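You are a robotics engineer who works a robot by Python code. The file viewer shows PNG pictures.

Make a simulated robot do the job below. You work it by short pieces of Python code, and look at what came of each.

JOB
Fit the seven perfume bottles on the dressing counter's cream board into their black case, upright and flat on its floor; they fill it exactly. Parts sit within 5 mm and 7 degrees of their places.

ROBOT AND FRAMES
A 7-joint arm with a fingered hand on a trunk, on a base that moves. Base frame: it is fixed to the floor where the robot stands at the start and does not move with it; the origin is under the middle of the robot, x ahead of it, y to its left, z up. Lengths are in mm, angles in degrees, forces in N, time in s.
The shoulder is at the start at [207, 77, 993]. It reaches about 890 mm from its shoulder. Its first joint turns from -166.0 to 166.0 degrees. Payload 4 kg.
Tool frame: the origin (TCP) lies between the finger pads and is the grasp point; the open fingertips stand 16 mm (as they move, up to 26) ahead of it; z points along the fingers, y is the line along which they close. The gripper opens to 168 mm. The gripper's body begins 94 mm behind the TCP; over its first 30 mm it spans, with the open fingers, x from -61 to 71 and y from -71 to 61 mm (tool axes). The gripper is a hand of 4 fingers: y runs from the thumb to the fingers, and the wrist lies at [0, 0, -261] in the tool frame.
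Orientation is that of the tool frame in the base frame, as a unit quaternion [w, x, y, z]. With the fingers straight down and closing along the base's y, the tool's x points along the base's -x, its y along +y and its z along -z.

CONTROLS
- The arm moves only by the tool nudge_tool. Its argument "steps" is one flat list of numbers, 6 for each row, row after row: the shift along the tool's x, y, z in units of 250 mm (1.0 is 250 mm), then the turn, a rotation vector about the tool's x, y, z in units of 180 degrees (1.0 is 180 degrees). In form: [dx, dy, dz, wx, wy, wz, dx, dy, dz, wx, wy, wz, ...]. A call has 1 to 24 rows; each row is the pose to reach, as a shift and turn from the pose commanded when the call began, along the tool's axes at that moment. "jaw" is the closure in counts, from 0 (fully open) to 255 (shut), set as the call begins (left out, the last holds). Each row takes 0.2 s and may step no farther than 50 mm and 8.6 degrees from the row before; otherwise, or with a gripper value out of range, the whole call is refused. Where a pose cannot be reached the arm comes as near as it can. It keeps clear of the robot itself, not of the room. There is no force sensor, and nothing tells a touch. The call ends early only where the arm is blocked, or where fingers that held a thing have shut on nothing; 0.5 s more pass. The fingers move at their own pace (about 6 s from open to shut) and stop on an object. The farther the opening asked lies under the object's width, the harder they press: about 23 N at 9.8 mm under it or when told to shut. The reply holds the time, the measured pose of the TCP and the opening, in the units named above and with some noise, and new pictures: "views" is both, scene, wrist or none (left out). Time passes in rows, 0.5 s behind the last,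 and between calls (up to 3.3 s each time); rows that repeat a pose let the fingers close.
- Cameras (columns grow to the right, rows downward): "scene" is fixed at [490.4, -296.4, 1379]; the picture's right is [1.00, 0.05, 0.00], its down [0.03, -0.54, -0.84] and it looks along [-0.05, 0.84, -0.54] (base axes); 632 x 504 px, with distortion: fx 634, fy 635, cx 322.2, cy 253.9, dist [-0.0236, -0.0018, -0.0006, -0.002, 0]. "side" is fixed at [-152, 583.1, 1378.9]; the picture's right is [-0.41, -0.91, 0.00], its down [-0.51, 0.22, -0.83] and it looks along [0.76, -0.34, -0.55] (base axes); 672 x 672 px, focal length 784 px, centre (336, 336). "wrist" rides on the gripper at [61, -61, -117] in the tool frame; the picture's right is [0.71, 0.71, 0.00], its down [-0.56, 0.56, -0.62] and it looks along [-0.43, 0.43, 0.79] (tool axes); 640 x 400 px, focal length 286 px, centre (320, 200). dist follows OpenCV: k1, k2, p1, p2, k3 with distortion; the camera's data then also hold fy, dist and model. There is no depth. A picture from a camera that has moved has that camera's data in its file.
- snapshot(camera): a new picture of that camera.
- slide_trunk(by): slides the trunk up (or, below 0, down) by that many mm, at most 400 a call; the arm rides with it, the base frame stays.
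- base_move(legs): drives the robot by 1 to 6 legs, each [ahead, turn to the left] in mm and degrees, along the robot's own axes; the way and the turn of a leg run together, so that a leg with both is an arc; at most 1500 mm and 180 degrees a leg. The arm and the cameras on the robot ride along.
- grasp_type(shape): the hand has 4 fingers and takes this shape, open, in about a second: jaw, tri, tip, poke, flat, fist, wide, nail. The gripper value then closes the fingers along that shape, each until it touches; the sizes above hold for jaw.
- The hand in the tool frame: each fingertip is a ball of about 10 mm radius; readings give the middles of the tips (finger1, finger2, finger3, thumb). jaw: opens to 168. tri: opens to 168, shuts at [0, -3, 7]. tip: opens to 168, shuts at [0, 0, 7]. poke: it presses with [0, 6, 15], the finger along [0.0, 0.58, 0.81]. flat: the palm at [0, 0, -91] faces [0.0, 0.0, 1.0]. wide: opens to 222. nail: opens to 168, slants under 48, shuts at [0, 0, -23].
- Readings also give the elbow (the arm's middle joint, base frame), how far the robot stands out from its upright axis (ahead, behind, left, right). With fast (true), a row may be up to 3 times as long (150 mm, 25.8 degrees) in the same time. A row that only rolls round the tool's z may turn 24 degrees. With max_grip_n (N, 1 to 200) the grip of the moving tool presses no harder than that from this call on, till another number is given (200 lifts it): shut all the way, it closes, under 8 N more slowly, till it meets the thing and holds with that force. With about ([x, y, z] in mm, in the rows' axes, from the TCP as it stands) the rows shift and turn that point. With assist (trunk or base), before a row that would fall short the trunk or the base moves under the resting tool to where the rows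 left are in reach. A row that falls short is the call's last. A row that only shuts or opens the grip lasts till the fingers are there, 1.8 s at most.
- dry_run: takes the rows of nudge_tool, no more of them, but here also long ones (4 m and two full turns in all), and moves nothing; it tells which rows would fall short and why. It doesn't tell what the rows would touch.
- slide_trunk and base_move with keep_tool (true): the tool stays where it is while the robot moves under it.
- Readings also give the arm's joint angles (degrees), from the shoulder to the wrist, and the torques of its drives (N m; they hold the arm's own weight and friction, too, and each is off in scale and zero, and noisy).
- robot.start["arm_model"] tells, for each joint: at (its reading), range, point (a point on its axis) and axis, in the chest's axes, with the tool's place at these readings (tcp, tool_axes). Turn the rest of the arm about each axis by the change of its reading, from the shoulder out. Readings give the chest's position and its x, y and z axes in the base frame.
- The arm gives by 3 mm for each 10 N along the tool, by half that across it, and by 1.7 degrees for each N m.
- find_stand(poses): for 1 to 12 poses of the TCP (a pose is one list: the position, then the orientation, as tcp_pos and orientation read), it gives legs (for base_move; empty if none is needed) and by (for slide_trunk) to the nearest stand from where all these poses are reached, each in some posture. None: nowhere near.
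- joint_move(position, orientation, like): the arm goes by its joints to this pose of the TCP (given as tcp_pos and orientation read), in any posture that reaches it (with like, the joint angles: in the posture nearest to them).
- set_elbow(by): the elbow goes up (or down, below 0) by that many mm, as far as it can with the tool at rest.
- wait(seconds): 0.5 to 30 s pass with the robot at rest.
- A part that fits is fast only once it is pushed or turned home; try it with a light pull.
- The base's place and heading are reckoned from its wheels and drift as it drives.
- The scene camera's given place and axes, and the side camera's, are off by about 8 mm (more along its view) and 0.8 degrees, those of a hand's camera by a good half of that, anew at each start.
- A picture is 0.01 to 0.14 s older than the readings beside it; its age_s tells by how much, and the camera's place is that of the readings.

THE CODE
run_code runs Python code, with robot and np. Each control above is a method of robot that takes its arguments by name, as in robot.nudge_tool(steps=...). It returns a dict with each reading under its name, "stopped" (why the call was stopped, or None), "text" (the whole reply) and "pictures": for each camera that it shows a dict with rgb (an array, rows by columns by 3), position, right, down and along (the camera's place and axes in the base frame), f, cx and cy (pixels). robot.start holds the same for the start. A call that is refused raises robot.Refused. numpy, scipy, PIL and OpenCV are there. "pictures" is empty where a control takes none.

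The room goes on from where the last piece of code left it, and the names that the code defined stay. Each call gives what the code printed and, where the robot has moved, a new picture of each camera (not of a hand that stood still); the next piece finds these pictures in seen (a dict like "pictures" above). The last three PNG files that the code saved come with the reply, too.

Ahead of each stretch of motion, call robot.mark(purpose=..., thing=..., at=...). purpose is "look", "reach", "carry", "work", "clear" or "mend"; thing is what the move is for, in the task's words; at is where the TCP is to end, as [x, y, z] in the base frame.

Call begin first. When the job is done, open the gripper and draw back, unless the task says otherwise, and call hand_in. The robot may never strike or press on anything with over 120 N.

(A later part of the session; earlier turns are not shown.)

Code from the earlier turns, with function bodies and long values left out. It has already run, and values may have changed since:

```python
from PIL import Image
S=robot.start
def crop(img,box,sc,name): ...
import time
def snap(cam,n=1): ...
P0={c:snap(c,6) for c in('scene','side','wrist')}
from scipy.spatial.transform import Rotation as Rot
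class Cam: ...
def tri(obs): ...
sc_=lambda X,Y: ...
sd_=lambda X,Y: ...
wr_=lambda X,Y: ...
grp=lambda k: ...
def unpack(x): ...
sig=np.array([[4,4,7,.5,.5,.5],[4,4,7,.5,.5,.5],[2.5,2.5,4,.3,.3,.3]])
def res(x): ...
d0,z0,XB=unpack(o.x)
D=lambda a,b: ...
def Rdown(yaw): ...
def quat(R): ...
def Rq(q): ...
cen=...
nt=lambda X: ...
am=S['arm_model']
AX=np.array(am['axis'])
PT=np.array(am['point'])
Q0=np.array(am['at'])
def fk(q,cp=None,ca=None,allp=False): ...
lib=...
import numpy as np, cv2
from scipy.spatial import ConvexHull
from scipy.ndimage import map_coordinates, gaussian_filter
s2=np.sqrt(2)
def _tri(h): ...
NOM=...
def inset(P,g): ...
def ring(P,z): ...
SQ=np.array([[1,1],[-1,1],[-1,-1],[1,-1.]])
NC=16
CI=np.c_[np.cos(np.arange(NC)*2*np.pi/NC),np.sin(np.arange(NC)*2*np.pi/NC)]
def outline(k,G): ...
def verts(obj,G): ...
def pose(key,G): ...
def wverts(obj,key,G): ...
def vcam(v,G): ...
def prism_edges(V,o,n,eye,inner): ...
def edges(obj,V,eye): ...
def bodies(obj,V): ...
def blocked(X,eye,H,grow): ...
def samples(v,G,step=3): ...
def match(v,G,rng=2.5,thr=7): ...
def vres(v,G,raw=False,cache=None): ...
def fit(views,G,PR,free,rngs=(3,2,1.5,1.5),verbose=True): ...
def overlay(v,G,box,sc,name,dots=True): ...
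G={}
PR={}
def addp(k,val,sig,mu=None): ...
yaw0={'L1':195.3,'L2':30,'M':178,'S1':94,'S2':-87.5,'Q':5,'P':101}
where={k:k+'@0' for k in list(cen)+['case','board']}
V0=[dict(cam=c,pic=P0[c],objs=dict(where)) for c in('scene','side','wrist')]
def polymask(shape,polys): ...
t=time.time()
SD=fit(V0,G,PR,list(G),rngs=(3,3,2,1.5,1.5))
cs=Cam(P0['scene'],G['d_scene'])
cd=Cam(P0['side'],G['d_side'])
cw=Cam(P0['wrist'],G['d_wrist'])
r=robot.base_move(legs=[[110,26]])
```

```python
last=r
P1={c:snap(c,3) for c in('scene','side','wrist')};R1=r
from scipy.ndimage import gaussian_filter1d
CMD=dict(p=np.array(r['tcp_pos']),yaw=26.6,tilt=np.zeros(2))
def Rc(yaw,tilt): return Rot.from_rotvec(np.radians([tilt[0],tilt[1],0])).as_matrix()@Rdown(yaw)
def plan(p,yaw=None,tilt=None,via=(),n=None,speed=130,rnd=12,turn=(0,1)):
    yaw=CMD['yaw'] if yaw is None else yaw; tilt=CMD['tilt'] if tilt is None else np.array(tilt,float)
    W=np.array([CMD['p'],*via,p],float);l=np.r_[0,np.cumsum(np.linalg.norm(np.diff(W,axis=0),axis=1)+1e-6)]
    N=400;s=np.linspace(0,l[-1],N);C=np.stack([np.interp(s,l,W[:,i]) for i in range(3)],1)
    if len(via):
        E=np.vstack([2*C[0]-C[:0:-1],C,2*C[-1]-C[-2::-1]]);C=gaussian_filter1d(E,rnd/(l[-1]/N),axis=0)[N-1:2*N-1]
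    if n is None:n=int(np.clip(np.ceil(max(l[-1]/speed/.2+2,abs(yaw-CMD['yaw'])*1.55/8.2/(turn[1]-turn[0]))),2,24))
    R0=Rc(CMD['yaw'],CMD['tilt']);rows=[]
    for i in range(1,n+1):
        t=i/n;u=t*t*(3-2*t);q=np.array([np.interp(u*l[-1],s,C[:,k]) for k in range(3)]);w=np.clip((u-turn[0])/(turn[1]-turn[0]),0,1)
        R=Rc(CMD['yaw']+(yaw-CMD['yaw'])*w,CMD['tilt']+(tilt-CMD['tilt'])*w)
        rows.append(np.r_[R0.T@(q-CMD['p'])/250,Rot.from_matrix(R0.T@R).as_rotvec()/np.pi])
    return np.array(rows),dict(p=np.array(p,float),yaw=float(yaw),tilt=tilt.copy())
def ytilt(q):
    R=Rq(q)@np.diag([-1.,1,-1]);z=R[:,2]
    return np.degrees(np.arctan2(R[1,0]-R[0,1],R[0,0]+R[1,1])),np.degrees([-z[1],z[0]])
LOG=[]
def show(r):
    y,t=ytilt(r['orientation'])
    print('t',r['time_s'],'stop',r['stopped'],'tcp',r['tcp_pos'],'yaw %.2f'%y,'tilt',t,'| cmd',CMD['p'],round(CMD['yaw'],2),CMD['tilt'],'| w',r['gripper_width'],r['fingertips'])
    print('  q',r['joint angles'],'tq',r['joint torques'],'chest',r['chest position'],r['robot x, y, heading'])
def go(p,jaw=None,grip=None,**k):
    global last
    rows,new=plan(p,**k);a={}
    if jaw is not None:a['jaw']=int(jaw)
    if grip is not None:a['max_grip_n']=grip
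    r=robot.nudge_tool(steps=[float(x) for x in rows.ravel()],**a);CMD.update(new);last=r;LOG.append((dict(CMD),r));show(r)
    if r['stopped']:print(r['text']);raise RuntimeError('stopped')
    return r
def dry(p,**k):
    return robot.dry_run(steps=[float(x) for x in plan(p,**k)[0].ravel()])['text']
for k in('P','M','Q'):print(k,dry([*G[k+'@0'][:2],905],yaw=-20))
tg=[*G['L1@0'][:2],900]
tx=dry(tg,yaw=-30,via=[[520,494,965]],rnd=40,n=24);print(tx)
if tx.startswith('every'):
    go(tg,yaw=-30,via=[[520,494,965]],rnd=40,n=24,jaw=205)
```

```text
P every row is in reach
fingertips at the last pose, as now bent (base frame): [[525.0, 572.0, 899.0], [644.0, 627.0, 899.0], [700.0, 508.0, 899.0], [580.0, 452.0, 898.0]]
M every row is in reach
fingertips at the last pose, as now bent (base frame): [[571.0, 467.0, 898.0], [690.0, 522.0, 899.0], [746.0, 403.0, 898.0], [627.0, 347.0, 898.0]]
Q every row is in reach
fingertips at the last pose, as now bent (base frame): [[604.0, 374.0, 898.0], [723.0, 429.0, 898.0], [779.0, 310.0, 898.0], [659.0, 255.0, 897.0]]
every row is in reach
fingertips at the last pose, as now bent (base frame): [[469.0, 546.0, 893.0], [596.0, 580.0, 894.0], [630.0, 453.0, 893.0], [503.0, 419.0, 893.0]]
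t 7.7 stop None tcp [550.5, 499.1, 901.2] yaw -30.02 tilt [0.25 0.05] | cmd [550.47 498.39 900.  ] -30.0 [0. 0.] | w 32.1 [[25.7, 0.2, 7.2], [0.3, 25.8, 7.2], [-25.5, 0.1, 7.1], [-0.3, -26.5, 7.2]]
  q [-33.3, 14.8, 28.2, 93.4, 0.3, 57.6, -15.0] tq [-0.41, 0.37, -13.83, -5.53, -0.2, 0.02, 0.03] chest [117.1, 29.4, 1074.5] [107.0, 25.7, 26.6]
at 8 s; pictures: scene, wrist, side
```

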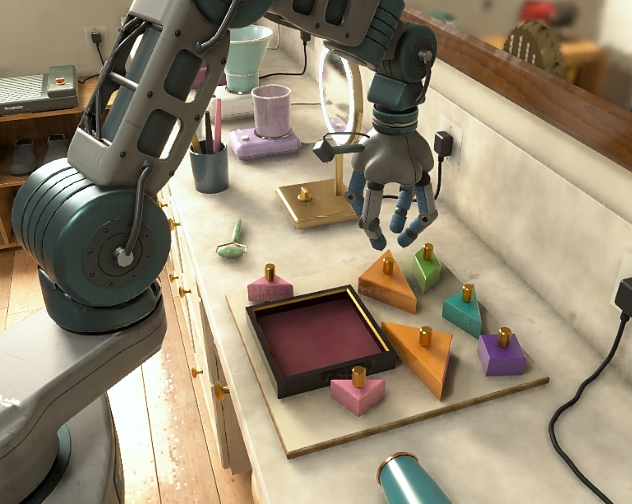

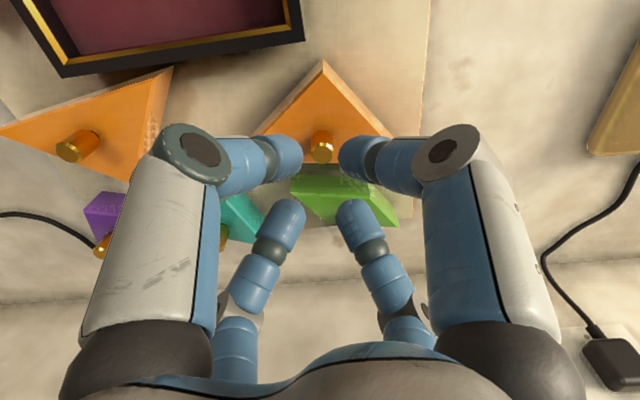

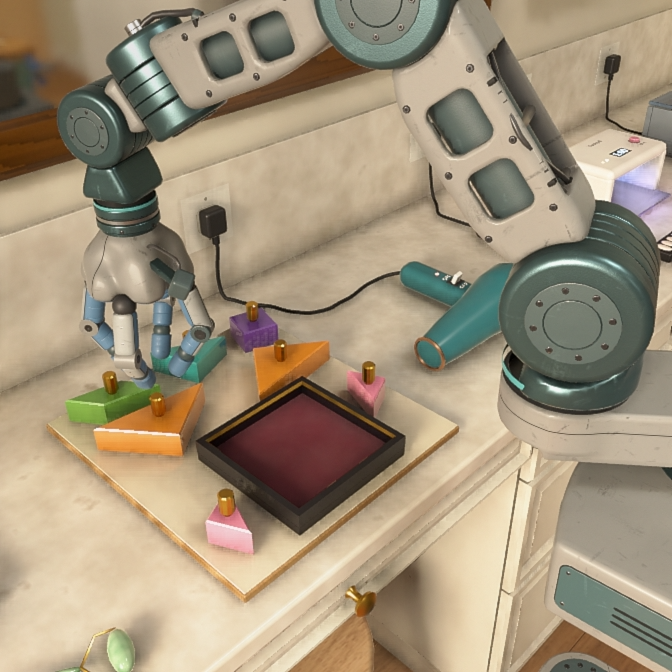

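```python
P2={c:snap(c,3) for c in('scene','side','wrist')};R2=last
def tipsW(r): return np.array(r['tcp_pos'])+np.array(r['fingertips'])@Rq(r['orientation']).T
for P_,r_ in((P0,S),(P1,R1),(P2,R2)):
    Rt=Rq(r_['orientation']);c=Cam(P_['wrist']);print(Rt.T@(c.t-r_['tcp_pos']),(Rt.T@c.R).T.ravel()*100)
print([q['position'] for q in P2['wrist']['all']],seen['wrist']['position'])
def tipov(P,r,cam,box,sc,name,c=None):
    c=c or Cam(P[cam],G['d_'+cam]);x0,y0,x1,y1=box
    im=cv2.resize(P[cam]['rgb'][y0:y1,x0:x1],None,fx=sc,fy=sc,interpolation=cv2.INTER_CUBIC)
    for X in tipsW(r):
        p=(c.proj(X)-[x0,y0])*sc;rad=10*c.f/((X-c.t)@c.R[:,2])*sc
        cv2.circle(im,(int(p[0]),int(p[1])),int(rad),(255,255,0),1,cv2.LINE_AA);cv2.circle(im,(int(p[0]),int(p[1])),2,(255,255,0),-1)
    Image.fromarray(im).save(name)
tipov(P2,R2,'scene',(335,160,465,290),8,'c1.png');tipov(P2,R2,'side',(70,280,230,430),7,'c2.png');tipov(P2,R2,'wrist',(190,100,450,330),5,'c3.png')
```

```text
[  61.95  -59.52 -117.75] [ 70.96  70.46  -0.11 -55.56  55.86 -61.58 -43.33  43.77  78.79]
[  61.18  -59.1  -117.97] [ 70.82  70.6    0.26 -55.67  56.07 -61.29 -43.42  43.26  79.01]
[  62.2   -60.86 -118.12] [ 70.78  70.64   0.07 -55.67  55.84 -61.5  -43.48  43.49  78.85]
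[array([ 466.3,  477. , 1019.3]), array([ 466.3,  477. , 1019.3]), array([ 466.3,  477. , 1019.3])] [ 466.3  477.  1019.3]
at 8 s; pictures: c1.png, c2.png, c3.png
```

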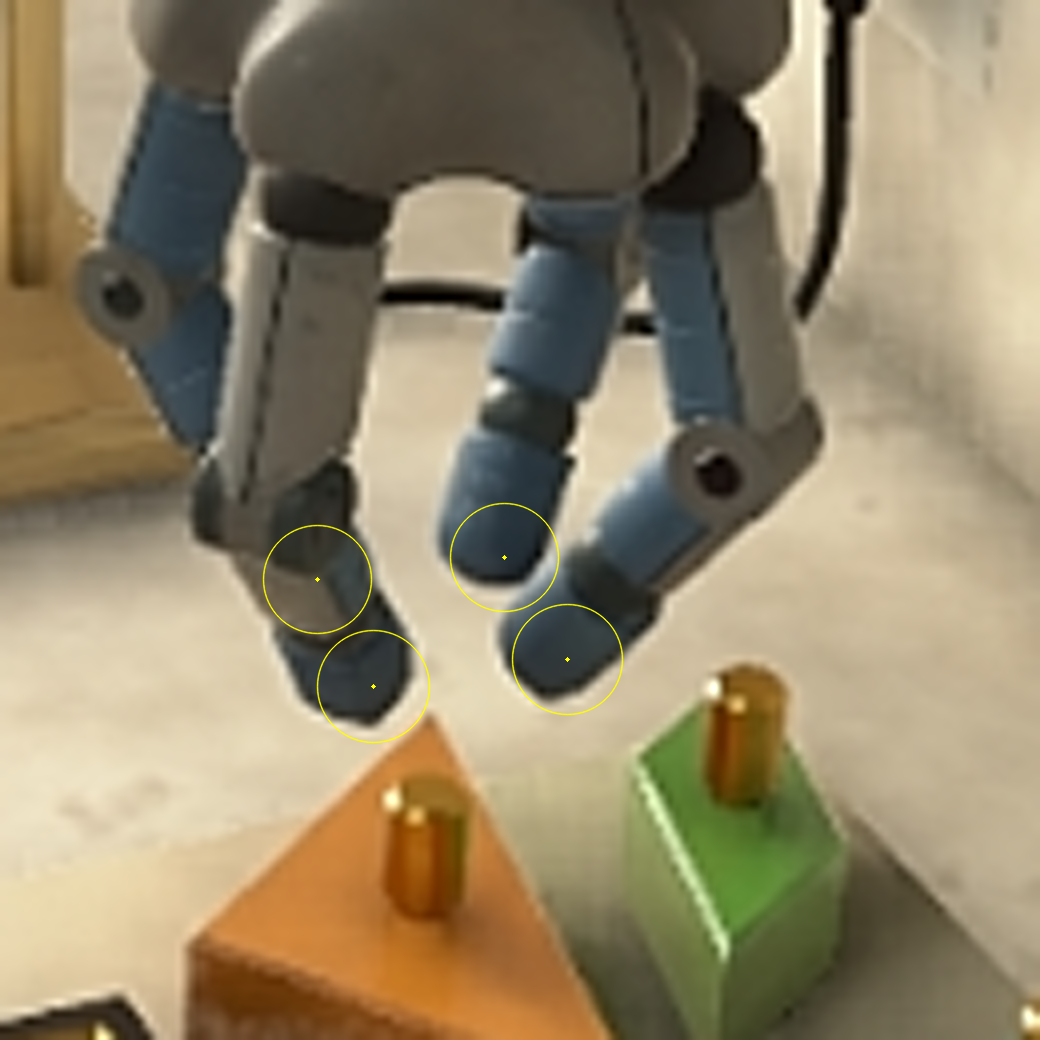

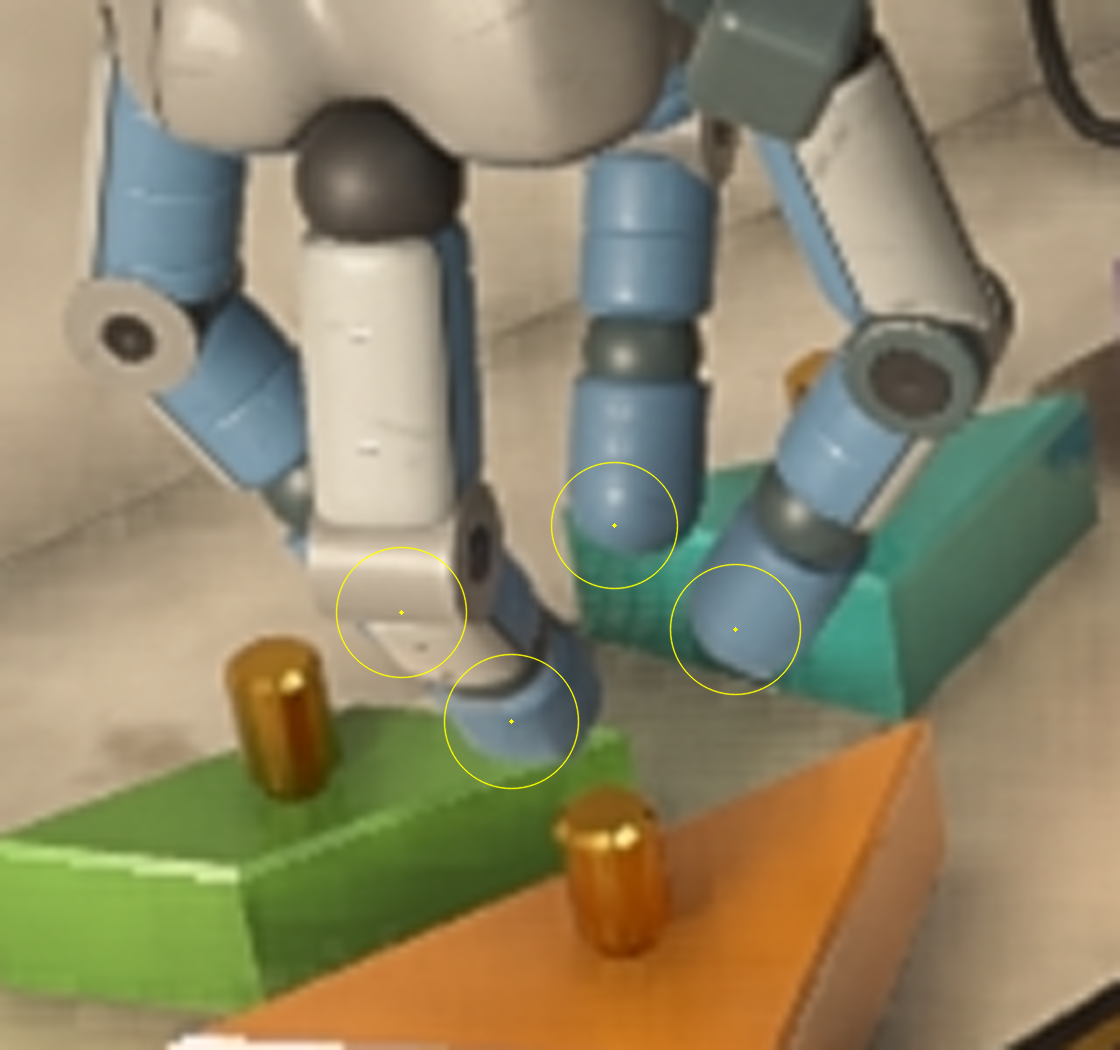

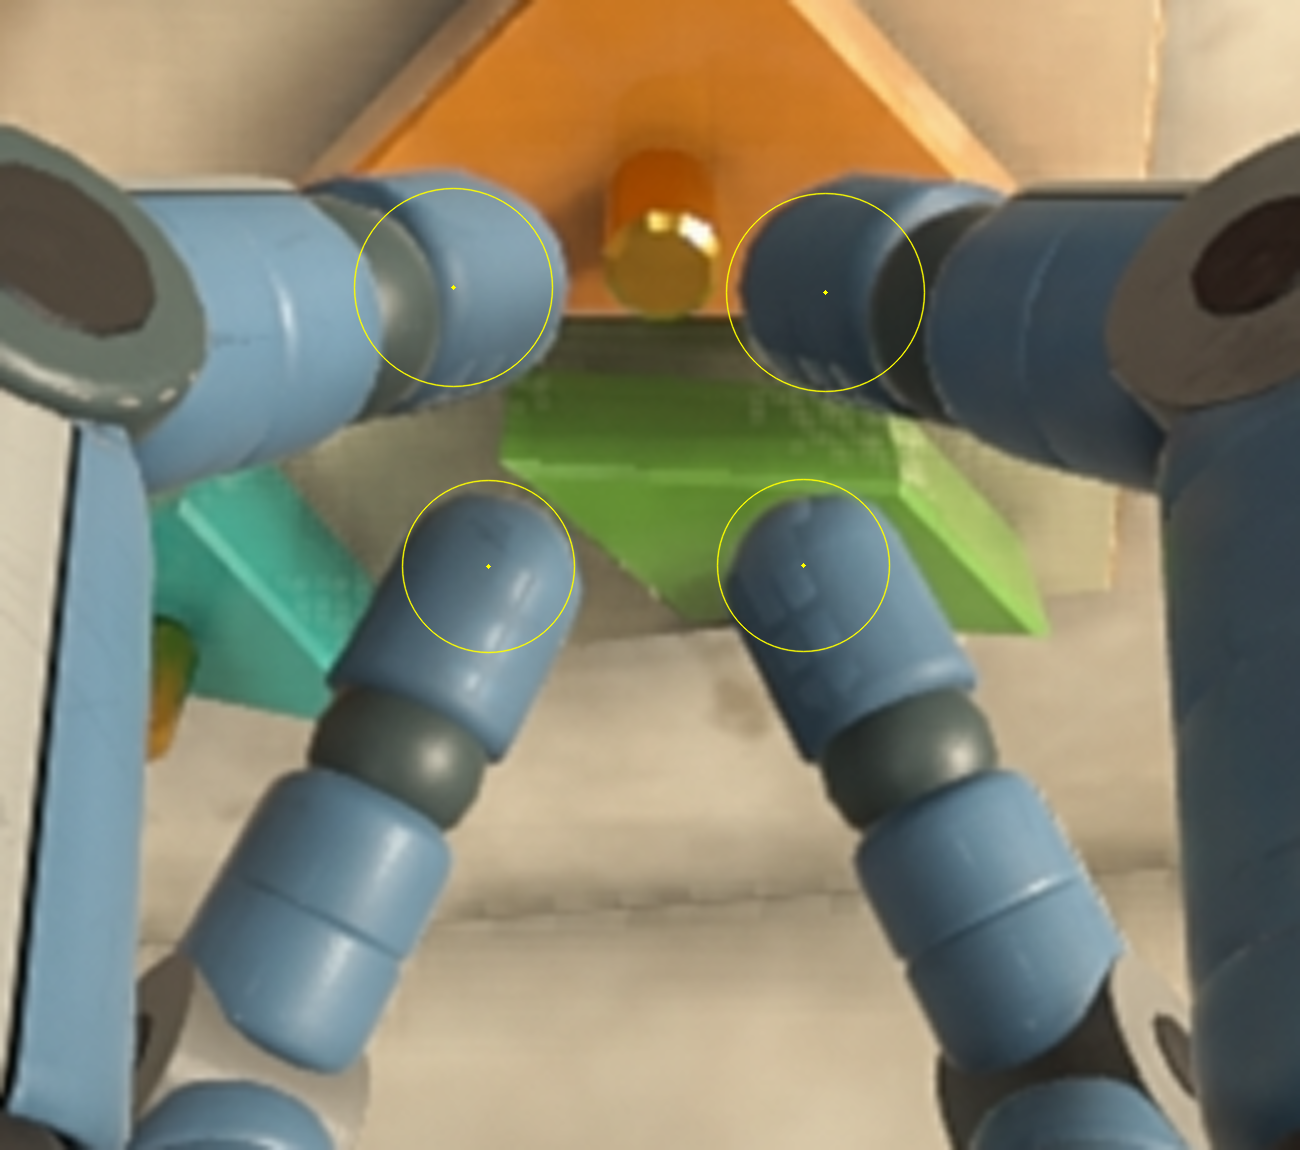

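```python
def blob(P,cam,uv,rad,thr=None):
    im=P[cam]['rgb'];sc=4;x0,y0=int(uv[0]-rad),int(uv[1]-rad)
    c=cv2.resize(im[y0:y0+2*rad,x0:x0+2*rad],None,fx=sc,fy=sc,interpolation=cv2.INTER_CUBIC);return c
crop(P2['wrist']['rgb'],(140,110,500,200),4,'c1.png')
crop(P0['wrist']['rgb'],(60,80,580,170),3,'c2.png')
crop(P1['side']['rgb'],(215,240,555,540),4,'c3.png')
```

```text
at 8 s; pictures: c1.png, c2.png, c3.png
```

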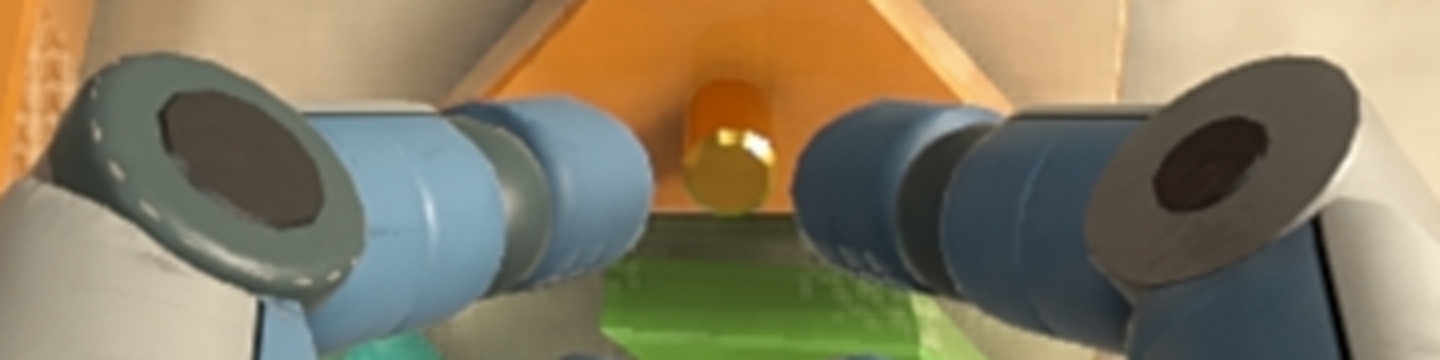

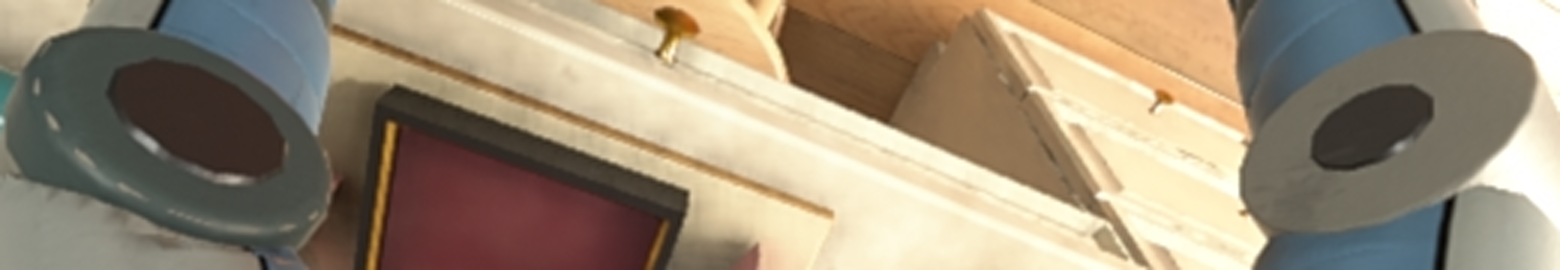

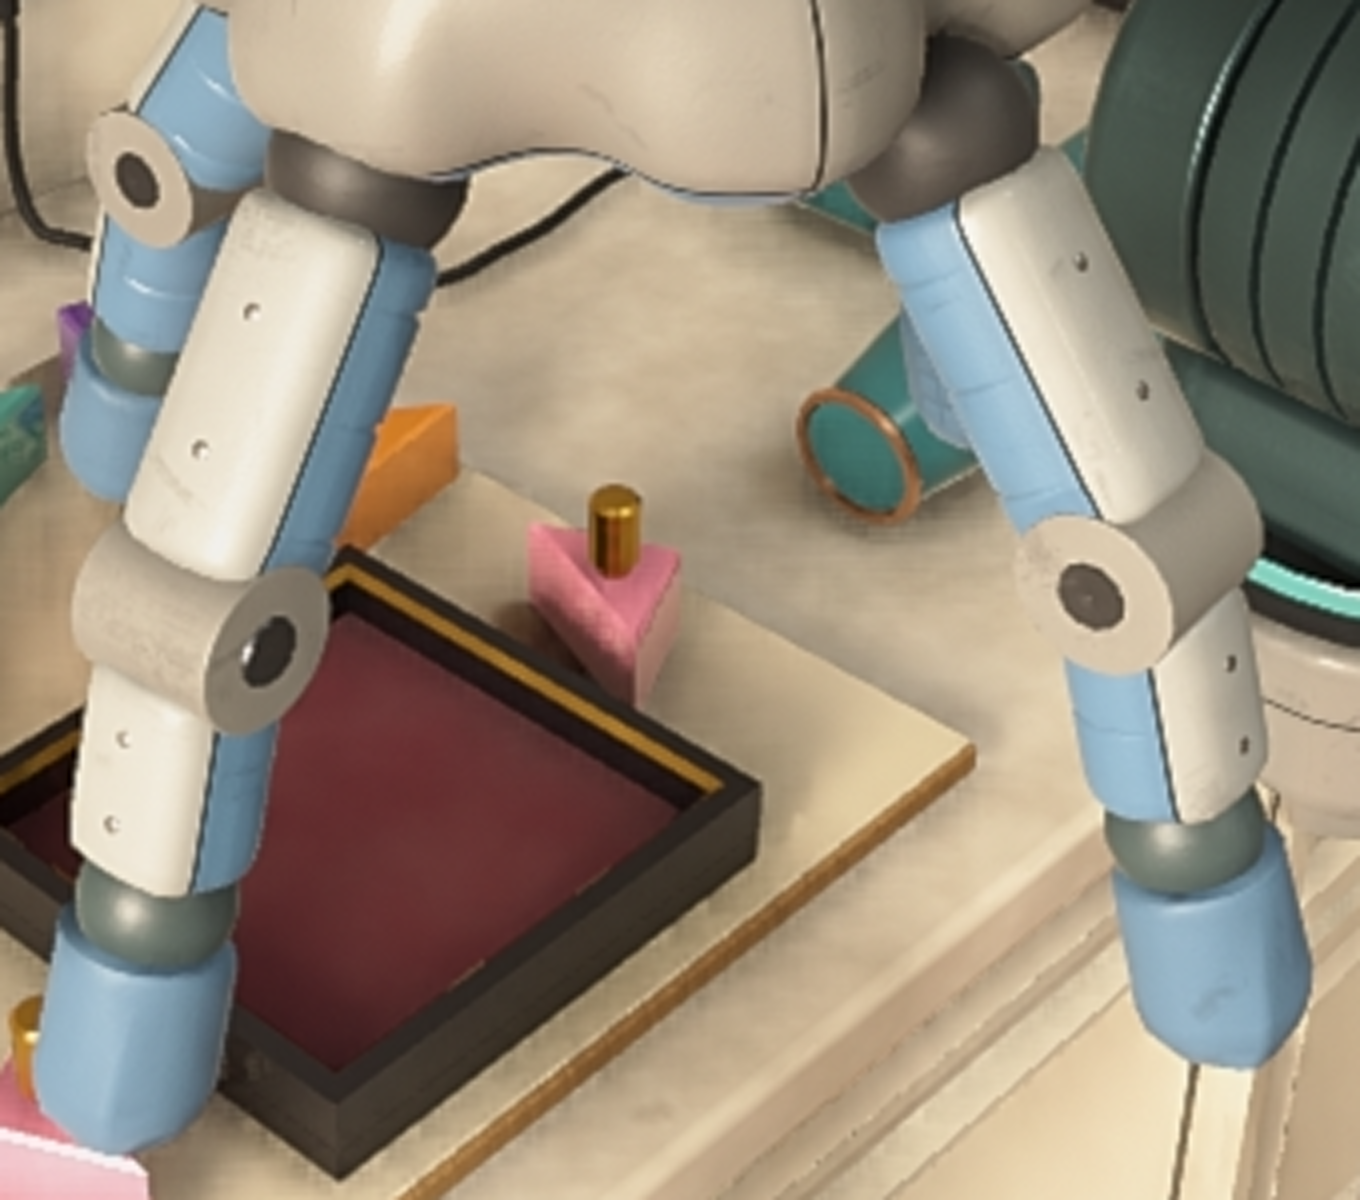

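```python
lib2=lib[lib.index('def fit('):lib.index('def overlay(')]
lib2=lib2.replace("verbose=True):","verbose=True,extra=None):").replace("        for it in range(8):","""        He=0;ge=0
        if extra:
            re=extra(G);Je=np.zeros((len(re),len(idx)))
            for n,(k,i) in enumerate(idx):
                if '@' in k:continue
                G[k][i]+=1e-3;Je[:,n]=(extra(G)-re)/1e-3;G[k][i]-=1e-3
            He=Je.T@Je;ge=Je.T@re
        for it in range(8):""").replace("H=A+J.T","H=A+He+J.T").replace("+A@(x0-mu)","+ge+A@(x0-mu)")
exec(lib2)
al=np.array([-.4347,.4347,.7887]);rt=np.array([1,1,0])/s2
MOUNT=dict(position=np.array([61,-61,-117.3]),right=rt,down=np.cross(al,rt),along=al,f=286.2,cx=320.,cy=200.)
ST={}
def hand(k,G):
    s=ST[k];e=G['e_%s'%k];return Rot.from_rotvec(np.radians(e[3:])).as_matrix()@s['R'],s['p']+e[:3]
def vcam(v,G):
    if v['cam']!='wrist':return Cam(v['pic'],G['d_'+v['cam']])
    c=Cam(MOUNT,G['d_wrist']);R,p=hand(v['st'],G);c.t=p+R@c.t;c.R=R@c.R;return c
FG=dict(rb=40,zb=-90,l1=55,l2=57)
def fingerpts(tip):
    r=np.hypot(*tip[:2]);u=np.r_[np.array(tip[:2])/r,0];B=np.array([FG['rb'],FG['zb']]);T=np.array([r,tip[2]]);d=np.linalg.norm(T-B);e=(T-B)/d
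    a=(FG['l1']**2-FG['l2']**2+d*d)/(2*d);K=B+a*e+np.sqrt(max(0,FG['l1']**2-a*a))*np.array([e[1],-e[0]])
    return [u*X[0]+[0,0,X[1]] for X in(B,K,T)]
def handspheres(tips,wrist):
    o=[]
    for t in tips:
        B,K,T=fingerpts(t)
        o+=[(B+(K-B)*s,13) for s in np.linspace(0,1,9)]+[(K,16)]+[(K+(T-K)*s,11) for s in np.linspace(0,1,11)]
    if not wrist:o+=[(np.array([0,0,z]),r) for z,r in((-115,60),(-150,50),(-190,42),(-230,45),(-265,60))]+[(np.array([66*s,-66*s,-128]),12+10*s) for s in(.6,.8,1)]
    return o
def handmask(v,G):
    c=vcam(v,G);R,p=hand(v['st'],G);h,w=v['pic']['rgb'].shape[:2]
    u,vv=np.meshgrid(np.arange(0,w,2)+1.,np.arange(0,h,2)+1.);D=np.stack([(u-c.cx)/c.f,(vv-c.cy)/c.fy,np.ones_like(u)],-1);D/=np.linalg.norm(D,axis=2)[...,None]
    m=np.zeros(u.shape,bool)
    for X,r in handspheres(ST[v['st']]['tips'],v['cam']=='wrist'):
        x=(p+R@X-c.t)@c.R;d=np.linalg.norm(x);m|=(D@x)>np.sqrt(d*d-r*r)
    m=cv2.dilate(cv2.resize(m.astype(np.uint8)*255,(w,h),interpolation=cv2.INTER_NEAREST),np.ones((3,3),np.uint8))
    if v['cam']=='wrist':m[335:]=255
    return m
def addstate(k,P,r,sig=(.6,.6,.6,.15,.15,.15)):
    c=Cam(P['wrist']);m=Cam(MOUNT);Rh=c.R@m.R.T;ph=c.t-Rh@m.t
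    R=Rot.from_matrix([Rh,Rq(r['orientation'])]).mean().as_matrix()
    ST[k]=dict(R=R,p=(ph+r['tcp_pos'])/2,pc=ph,Rc=Rh,r=r,tips=np.array(r['fingertips']),cmd=dict(CMD))
    addp('e_%s'%k,np.zeros(6),sig)
    ST[k]['V']=[dict(cam=c,pic=P[c],objs=dict(where),st=k,e='e_%s'%k if c=='wrist' else None) for c in('scene','side','wrist')]
    for v in ST[k]['V']:v['mask']=handmask(v,G)
addstate(0,P0,S,(3,3,.6,.15,.15,.6));addstate(1,P1,R1);addstate(2,P2,R2)
U={1:np.array([1.,0,0]),2:np.array([0,1.,0]),3:np.array([-1.,0,0]),4:np.array([0,-1.,0])}
addp('hk',[58,-38,80,-48,13,14,37,-9],10)
cr=lambda o,s:(lambda X,Y:np.array([o[0]+X/s,o[1]+Y/s]))
a=cr((335,160),8);b=cr((70,280),7);c_=cr((190,100),5);d_=cr((140,110),4);e_=cr((60,80),3);f_=cr((215,240),4);g_=cr((0,0),2)
HP=[(2,0,'k',1,4,a(123,296)),(2,0,'k',3,4,a(715,472)),(2,0,'b',2,0,a(528,408)),
(2,1,'k',2,1,b(130,337)),(2,1,'k',4,1,b(912,375)),(2,1,'k',1,4,b(478,551)),(2,1,'b',3,0,b(641,350)),
(2,2,'k',4,1,d_(243,160)),(2,2,'k',1,4,d_(1210,164)),(2,2,'b',3,0,c_(398,752)),(2,2,'b',2,0,c_(908,752)),
(0,2,'K',4,1,e_(200,119)),(0,2,'K',1,4,e_(1371,126)),
(1,1,'K',3,2,f_(137,179)),(1,1,'K',2,1,f_(269,651)),(1,1,'K',1,2,f_(1091,596)),
(0,1,'K',2,1,g_(674,531)),(0,1,'K',1,2,g_(993,586)),(0,1,'K',4,1,g_(1107,434)),(0,0,'K',1,4,g_(38,162))]
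def hres(G):
    h=G['hk'];o=[]
    for st,ci,kind,f,sd,uv in HP:
        r,z={'k':h[0:2],'K':h[2:4],'b':h[6:8]}[kind];X=U[f]*r+[0,0,z]
        if sd:X=X+U[sd]*(h[5] if f==4 else h[4])
        R,p=hand(st,G);o.append((vcam(ST[st]['V'][ci],G).proj(p+R@X)-uv)/(.8 if kind=='b' else .5))
    # link length is the same open and narrow; the ball lies on the line from knuckle to tip
    o.append([(np.hypot(h[0]-26,h[1]-7)-np.hypot(h[2]-93,h[3]-7))/.7])
    return np.concatenate(o)
keys=['hk','d_wrist','e_0','e_1','e_2']
VV=ST[0]['V'];SD=fit(VV,G,PR,list(G),rngs=(2,2,2,2),extra=hres)
VV=ST[0]['V']+[ST[1]['V'][2],ST[2]['V'][2]]
SD=fit(VV,G,PR,list(G),rngs=(5,4,3,2,2,1.5,1.5),extra=hres)
for k in G:print(k,G[k],SD[k])
print(hres(G));print(hand(2,G))
for v in VV:v['mask']=handmask(v,G)
overlay(ST[2]['V'][2],G,(0,0,640,400),2,'c1.png');overlay(ST[1]['V'][2],G,(0,0,320,250),4,'c2.png')
```

```text
n 2392 med|e| 0.113
n 3534 med|e| 0.116
L [140.91] [1.34]
g [0.6] [0.22]
zb [794.8] [2.04]
ps [31.76  1.92  1.05] [0.4  0.4  0.18]
cap [ 7.66 25.58] [0.06 0.38]
cs [80.41 27.57 73.33 70.55 24.62 12.09] [0.15 0.18 0.14 0.14 0.18 0.18]
bs [177.72 162.85] [0.37 0.33]
gL [-0.04] [0.08]
cL [0.17 0.  ] [0.12 0.  ]
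gM [0.01] [0.07]
cM [0.06 0.  ] [0.35 0.  ]
gS [-0.01] [0.08]
cS [-0.23  0.  ] [0.18 0.  ]
gQ [0.05] [0.08]
cQ [0. 0.] [0. 0.]
gP [-0.02] [0.07]
cP [0. 0.] [0. 0.]
d_scene [ 6.21  1.65  4.   -0.13  0.02  0.25] [1.61 1.81 1.89 0.05 0.1  0.06]
d_side [-1.67 -0.59 -8.32  0.12 -0.73  0.43] [0.89 1.69 1.66 0.04 0.07 0.06]
d_wrist [-0.51 -1.84 -0.66 -0.13  0.09 -0.01] [0.18 1.21 1.58 0.08 0.08 0.09]
L1@0 [553.55 502.1  194.7    0.     0.     0.  ] [0.61 0.56 0.14 0.   0.   0.  ]
L2@0 [595.95 340.75  30.77   0.     0.     0.  ] [0.67 0.64 0.11 0.   0.   0.  ]
M@0 [663.85 436.99 177.93   0.     0.     0.  ] [0.75 0.68 0.25 0.   0.   0.  ]
S1@0 [377.39 476.1   92.89   0.     0.     0.  ] [0.5  0.48 0.41 0.   0.   0.  ]
S2@0 [509.85 262.65 -87.25   0.     0.     0.  ] [0.66 0.65 0.33 0.   0.   0.  ]
Q@0 [697.36 343.33   5.88   0.     0.     0.  ] [0.82 0.75 0.44 0.   0.   0.  ]
P@0 [616.81 542.94 101.07   0.     0.     0.  ] [0.7  0.65 0.25 0.   0.   0.  ]
case@0 [454.06 370.84  22.69   0.     0.     0.  ] [0.53 0.52 0.09 0.   0.   0.  ]
board@0 [531.06 403.45  22.66   0.     0.     0.  ] [0.61 0.58 0.1  0.   0.   0.  ]
e_0 [-1.93  1.   -0.16 -0.05 -0.02  0.15] [0.62 0.57 0.41 0.08 0.08 0.1 ]
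e_1 [ 0.06  0.02 -0.02  0.03 -0.1  -0.01] [0.54 0.52 0.42 0.08 0.08 0.09]
e_2 [-0.12 -0.14  0.21 -0.01 -0.   -0.07] [0.55 0.53 0.46 0.08 0.09 0.09]
hk [ 59.   -44.28  75.87 -51.79  10.35  10.78  38.29 -13.47] [0.18 1.97 0.2  1.95 0.17 0.26 0.54 2.03]
[-0.33 -0.28  0.61  0.13 -0.28  1.78  0.4  -0.41 -0.53  1.49  0.52 -0.05  0.65  0.54 -0.12  0.12  0.25  0.21 -0.    0.57 -0.29  0.55  0.25  0.83 -0.15 -0.96
  0.15  0.77 -0.34 -0.09  0.19 -0.57 -0.55 -0.47  0.06 -0.44  0.93  1.04 -0.46 -0.63 -0.37]
(array([[-0.87,  0.5 , -0.  ],
       [ 0.5 ,  0.87,  0.  ],
       [ 0.  ,  0.  , -1.  ]]), array([549.92, 499.32, 901.83]))
at 8 s; pictures: c1.png, c2.png
```

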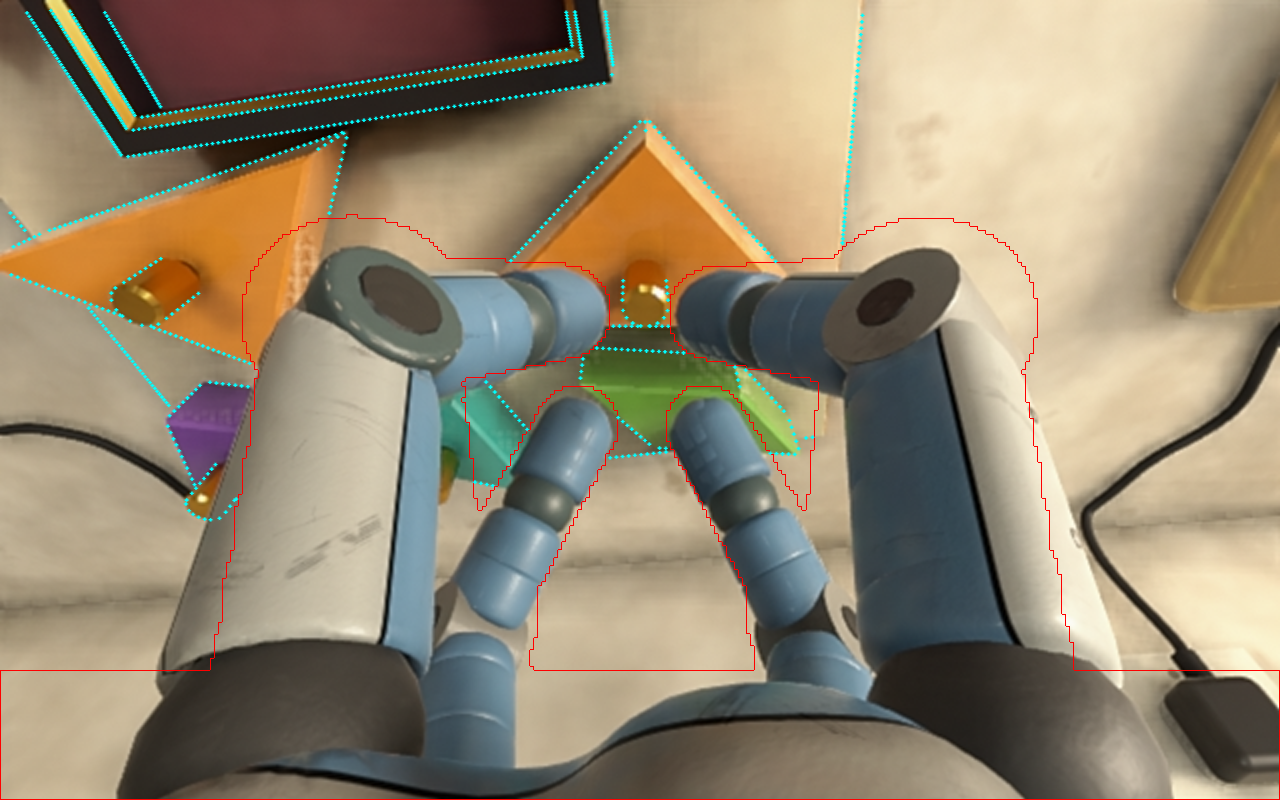

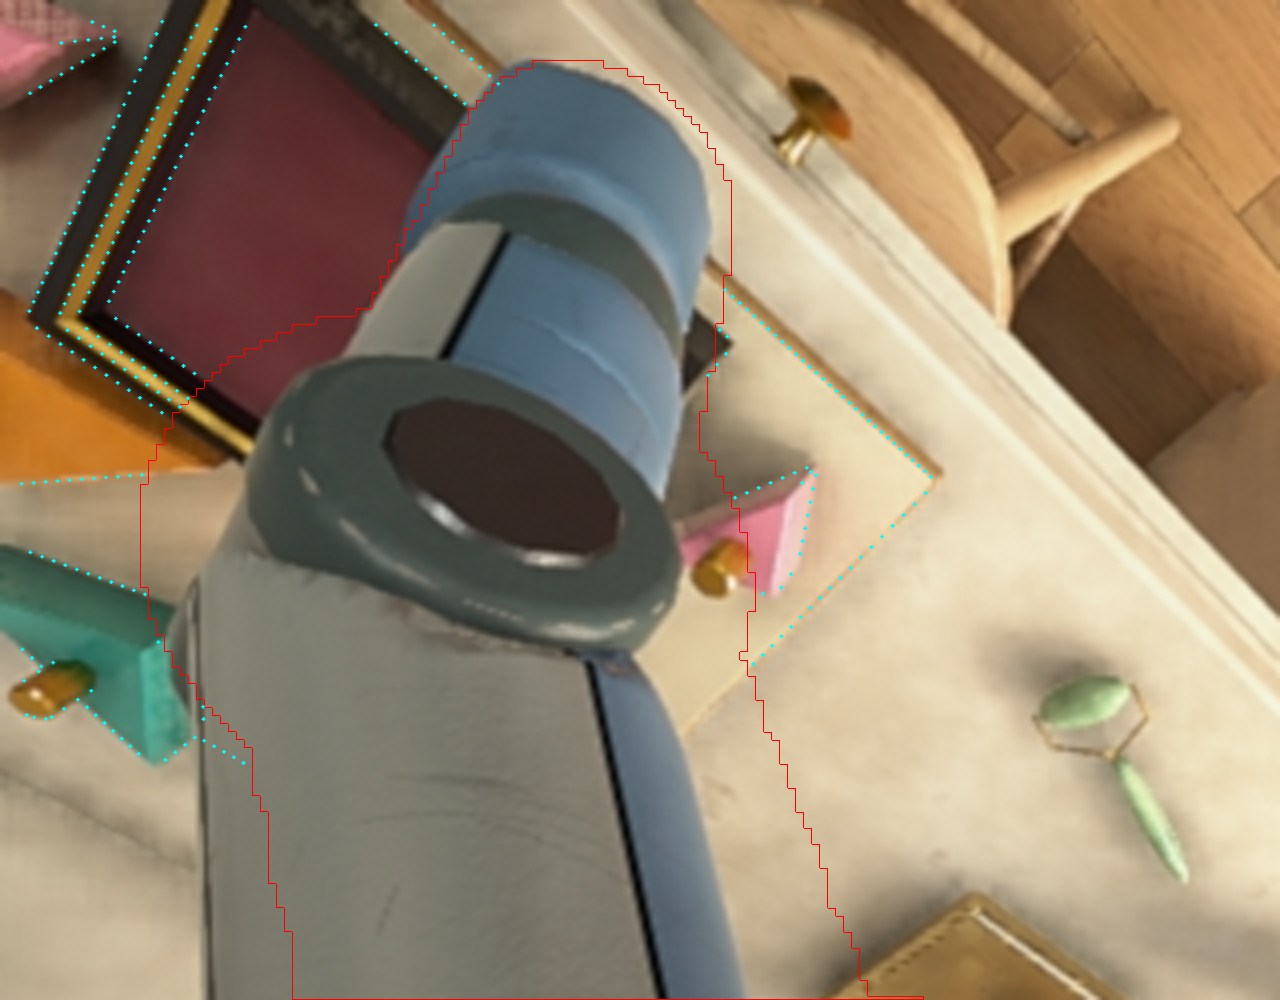

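```python
Rh,ph=hand(2,G);rr=dict(R2);rr['tcp_pos']=ph;rr['orientation']=quat(Rh);rr['fingertips']=[[26,0,7],[0,26,7],[-26,0,7],[0,-26,7]]
tipov(P2,rr,'scene',(350,200,440,270),10,'c1.png');tipov(P2,rr,'side',(110,330,220,420),9,'c2.png');tipov(P2,rr,'wrist',(220,120,420,280),5,'c3.png',vcam(ST[2]['V'][2],G))
```

```text
at 8 s; pictures: c1.png, c2.png, c3.png
```

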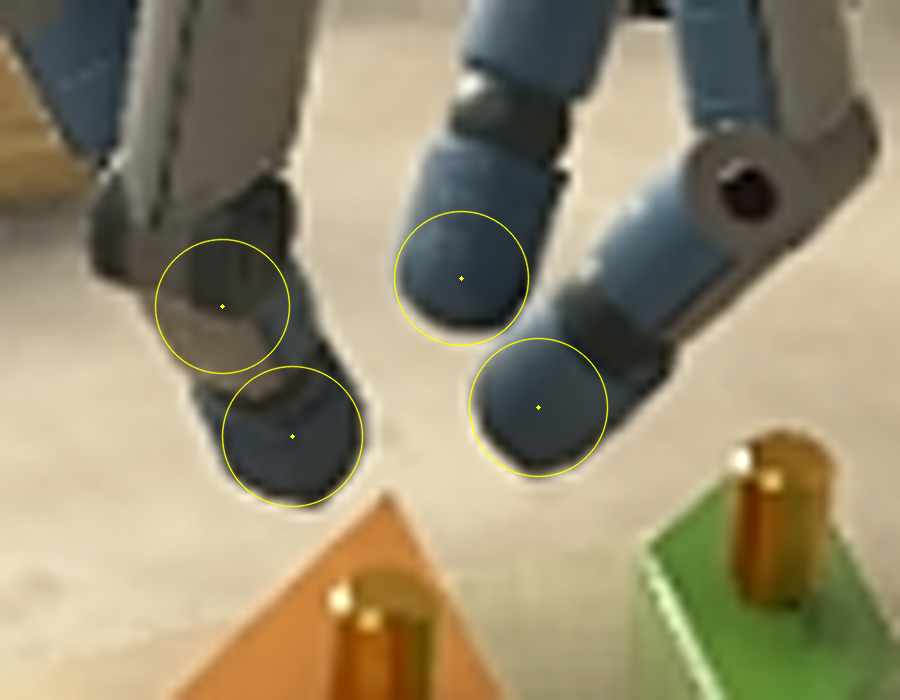

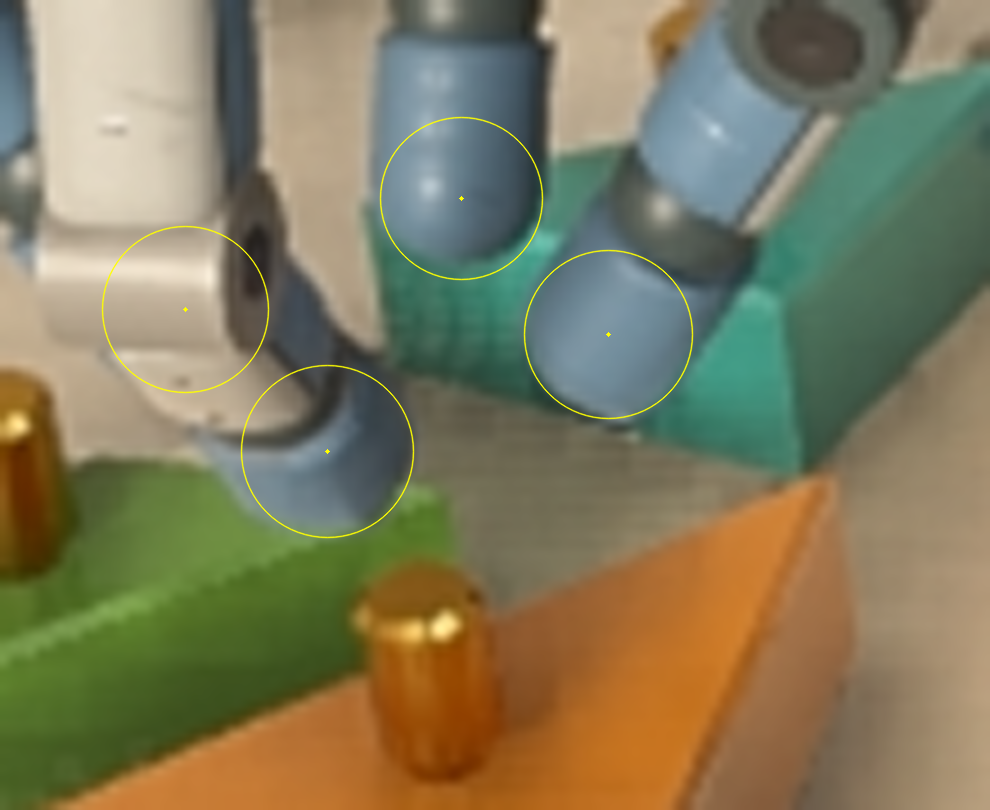

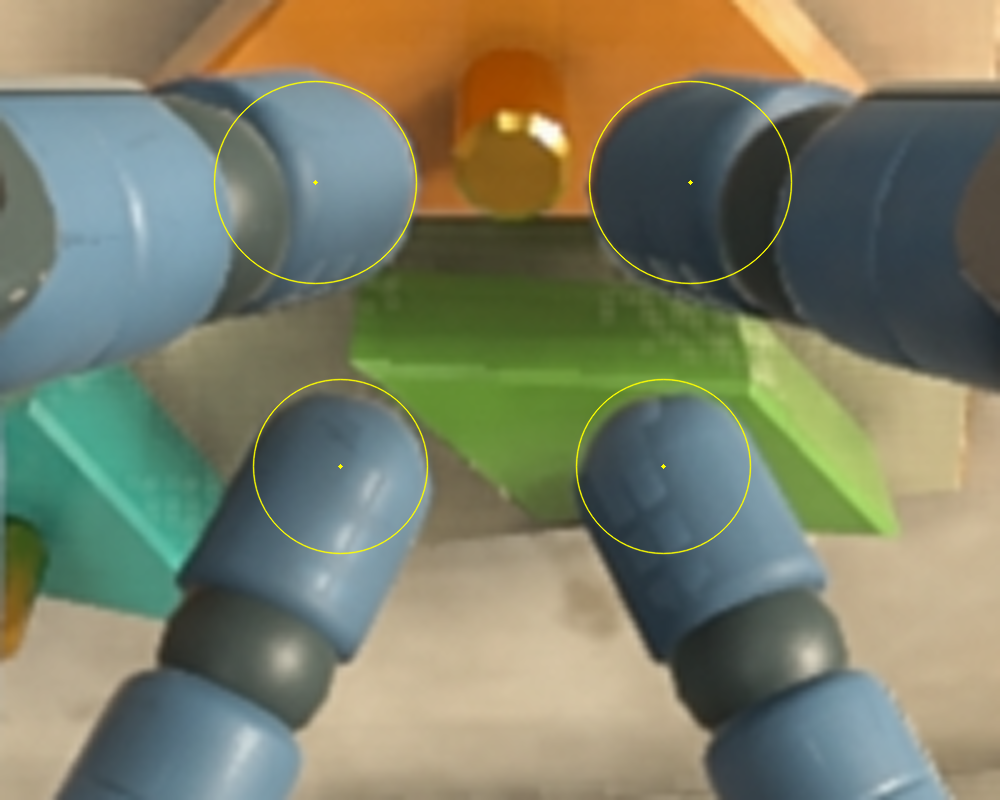

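```python
FG.update(rb=44,zb=-99,l1=57,l2=61)
def handspheres(tips,wrist):
    o=[]
    for t in tips:
        B,K,T=fingerpts(t)
        o+=[(B+(K-B)*s,12) for s in np.linspace(0,1,9)]+[(K,14.5)]+[(K+(T-K)*s,11) for s in np.linspace(0,1,11)]
    if not wrist:o+=[(np.array([0,0,z]),r) for z,r in((-125,58),(-150,50),(-190,42),(-230,45),(-265,60))]+[(np.array([66*s,-66*s,-128]),12+10*s) for s in(.6,.8,1)]
    return o
def hyt(k):
    R,p=hand(k,G);y,t=ytilt(quat(R));return p,y,t
def look(free=(),rngs=(4,3,2,1.5,1.5)):
    k=max(ST)+1;P={c:snap(c,2) for c in('scene','side','wrist')};addstate(k,P,last)
    fit(ST[k]['V'],G,PR,['e_%d'%k]+list(free),rngs=rngs)
    p,y,t=hyt(k);print('state',k,'hand',p,round(y,2),t,'minus cmd',p-CMD['p'],round(y-CMD['yaw'],2),'e',G['e_%d'%k],'cam-derived',ST[k]['pc'])
    return k
for k in(0,1,2):print(hyt(k),ST[k]['pc'],ytilt(quat(ST[k]['Rc'])),ytilt(ST[k]['r']['orientation']))
off=hyt(2)[0]-CMD['p']
tg=np.r_[G['L1@0'][:2],850]-off
robot.mark(purpose='reach',thing='large orange perfume bottle',at=[float(x) for x in tg])
go(tg,n=5)
k=look();print(G['L1@0'])
overlay(ST[k]['V'][2],G,(0,0,640,400),2,'c1.png')
```

```text
(array([ 220.  ,  354.16, 1116.23]), np.float64(0.13703503179095264), array([0.  , 0.21])) [ 221.35  354.1  1116.68] (np.float64(0.09088531365052523), array([0.1 , 0.22])) (np.float64(-0.11459152082900122), array([0.  , 0.23]))
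(array([ 146.39,  439.67, 1116.11]), np.float64(26.62888300123693), array([-0.03,  0.21])) [ 145.87  440.31 1116.38] (np.float64(26.687782080506114), array([-0.14,  0.26])) (np.float64(26.59916865070654), array([0.03, 0.36]))
(array([549.92, 499.32, 901.83]), np.float64(-30.056389591917913), array([0.22, 0.04])) [549.56 499.83 902.05] (np.float64(-29.96092915768261), array([0.22, 0.02])) (np.float64(-30.017827353317365), array([0.25, 0.05]))
t 9.0 stop None tcp [554.8, 500.9, 848.6] yaw -30.02 tilt [0.14 0.08] | cmd [554.11 501.18 848.17] -30.0 [0. 0.] | w 32.1 [[25.7, 0.2, 7.2], [0.3, 25.8, 7.2], [-25.5, 0.1, 7.1], [-0.3, -26.5, 7.2]]
  q [-32.9, 14.4, 34.7, 94.4, 0.2, 50.1, -15.0] tq [0.13, 0.23, -14.75, -5.17, -0.11, 0.02, -0.01] chest [117.2, 29.4, 1074.5] [107.0, 25.7, 26.6]
n 2583 med|e| 0.13
state 3 hand [554.17 501.55 849.75] -30.04 [0.18 0.15] minus cmd [0.06 0.37 1.58] -0.04 e [-0.16 -0.35  0.79  0.04  0.09 -0.05] cam-derived [553.86 502.89 849.32]
[553.55 502.1  194.7    0.     0.     0.  ]
at 9 s; pictures: scene, wrist, side, c1.png
```

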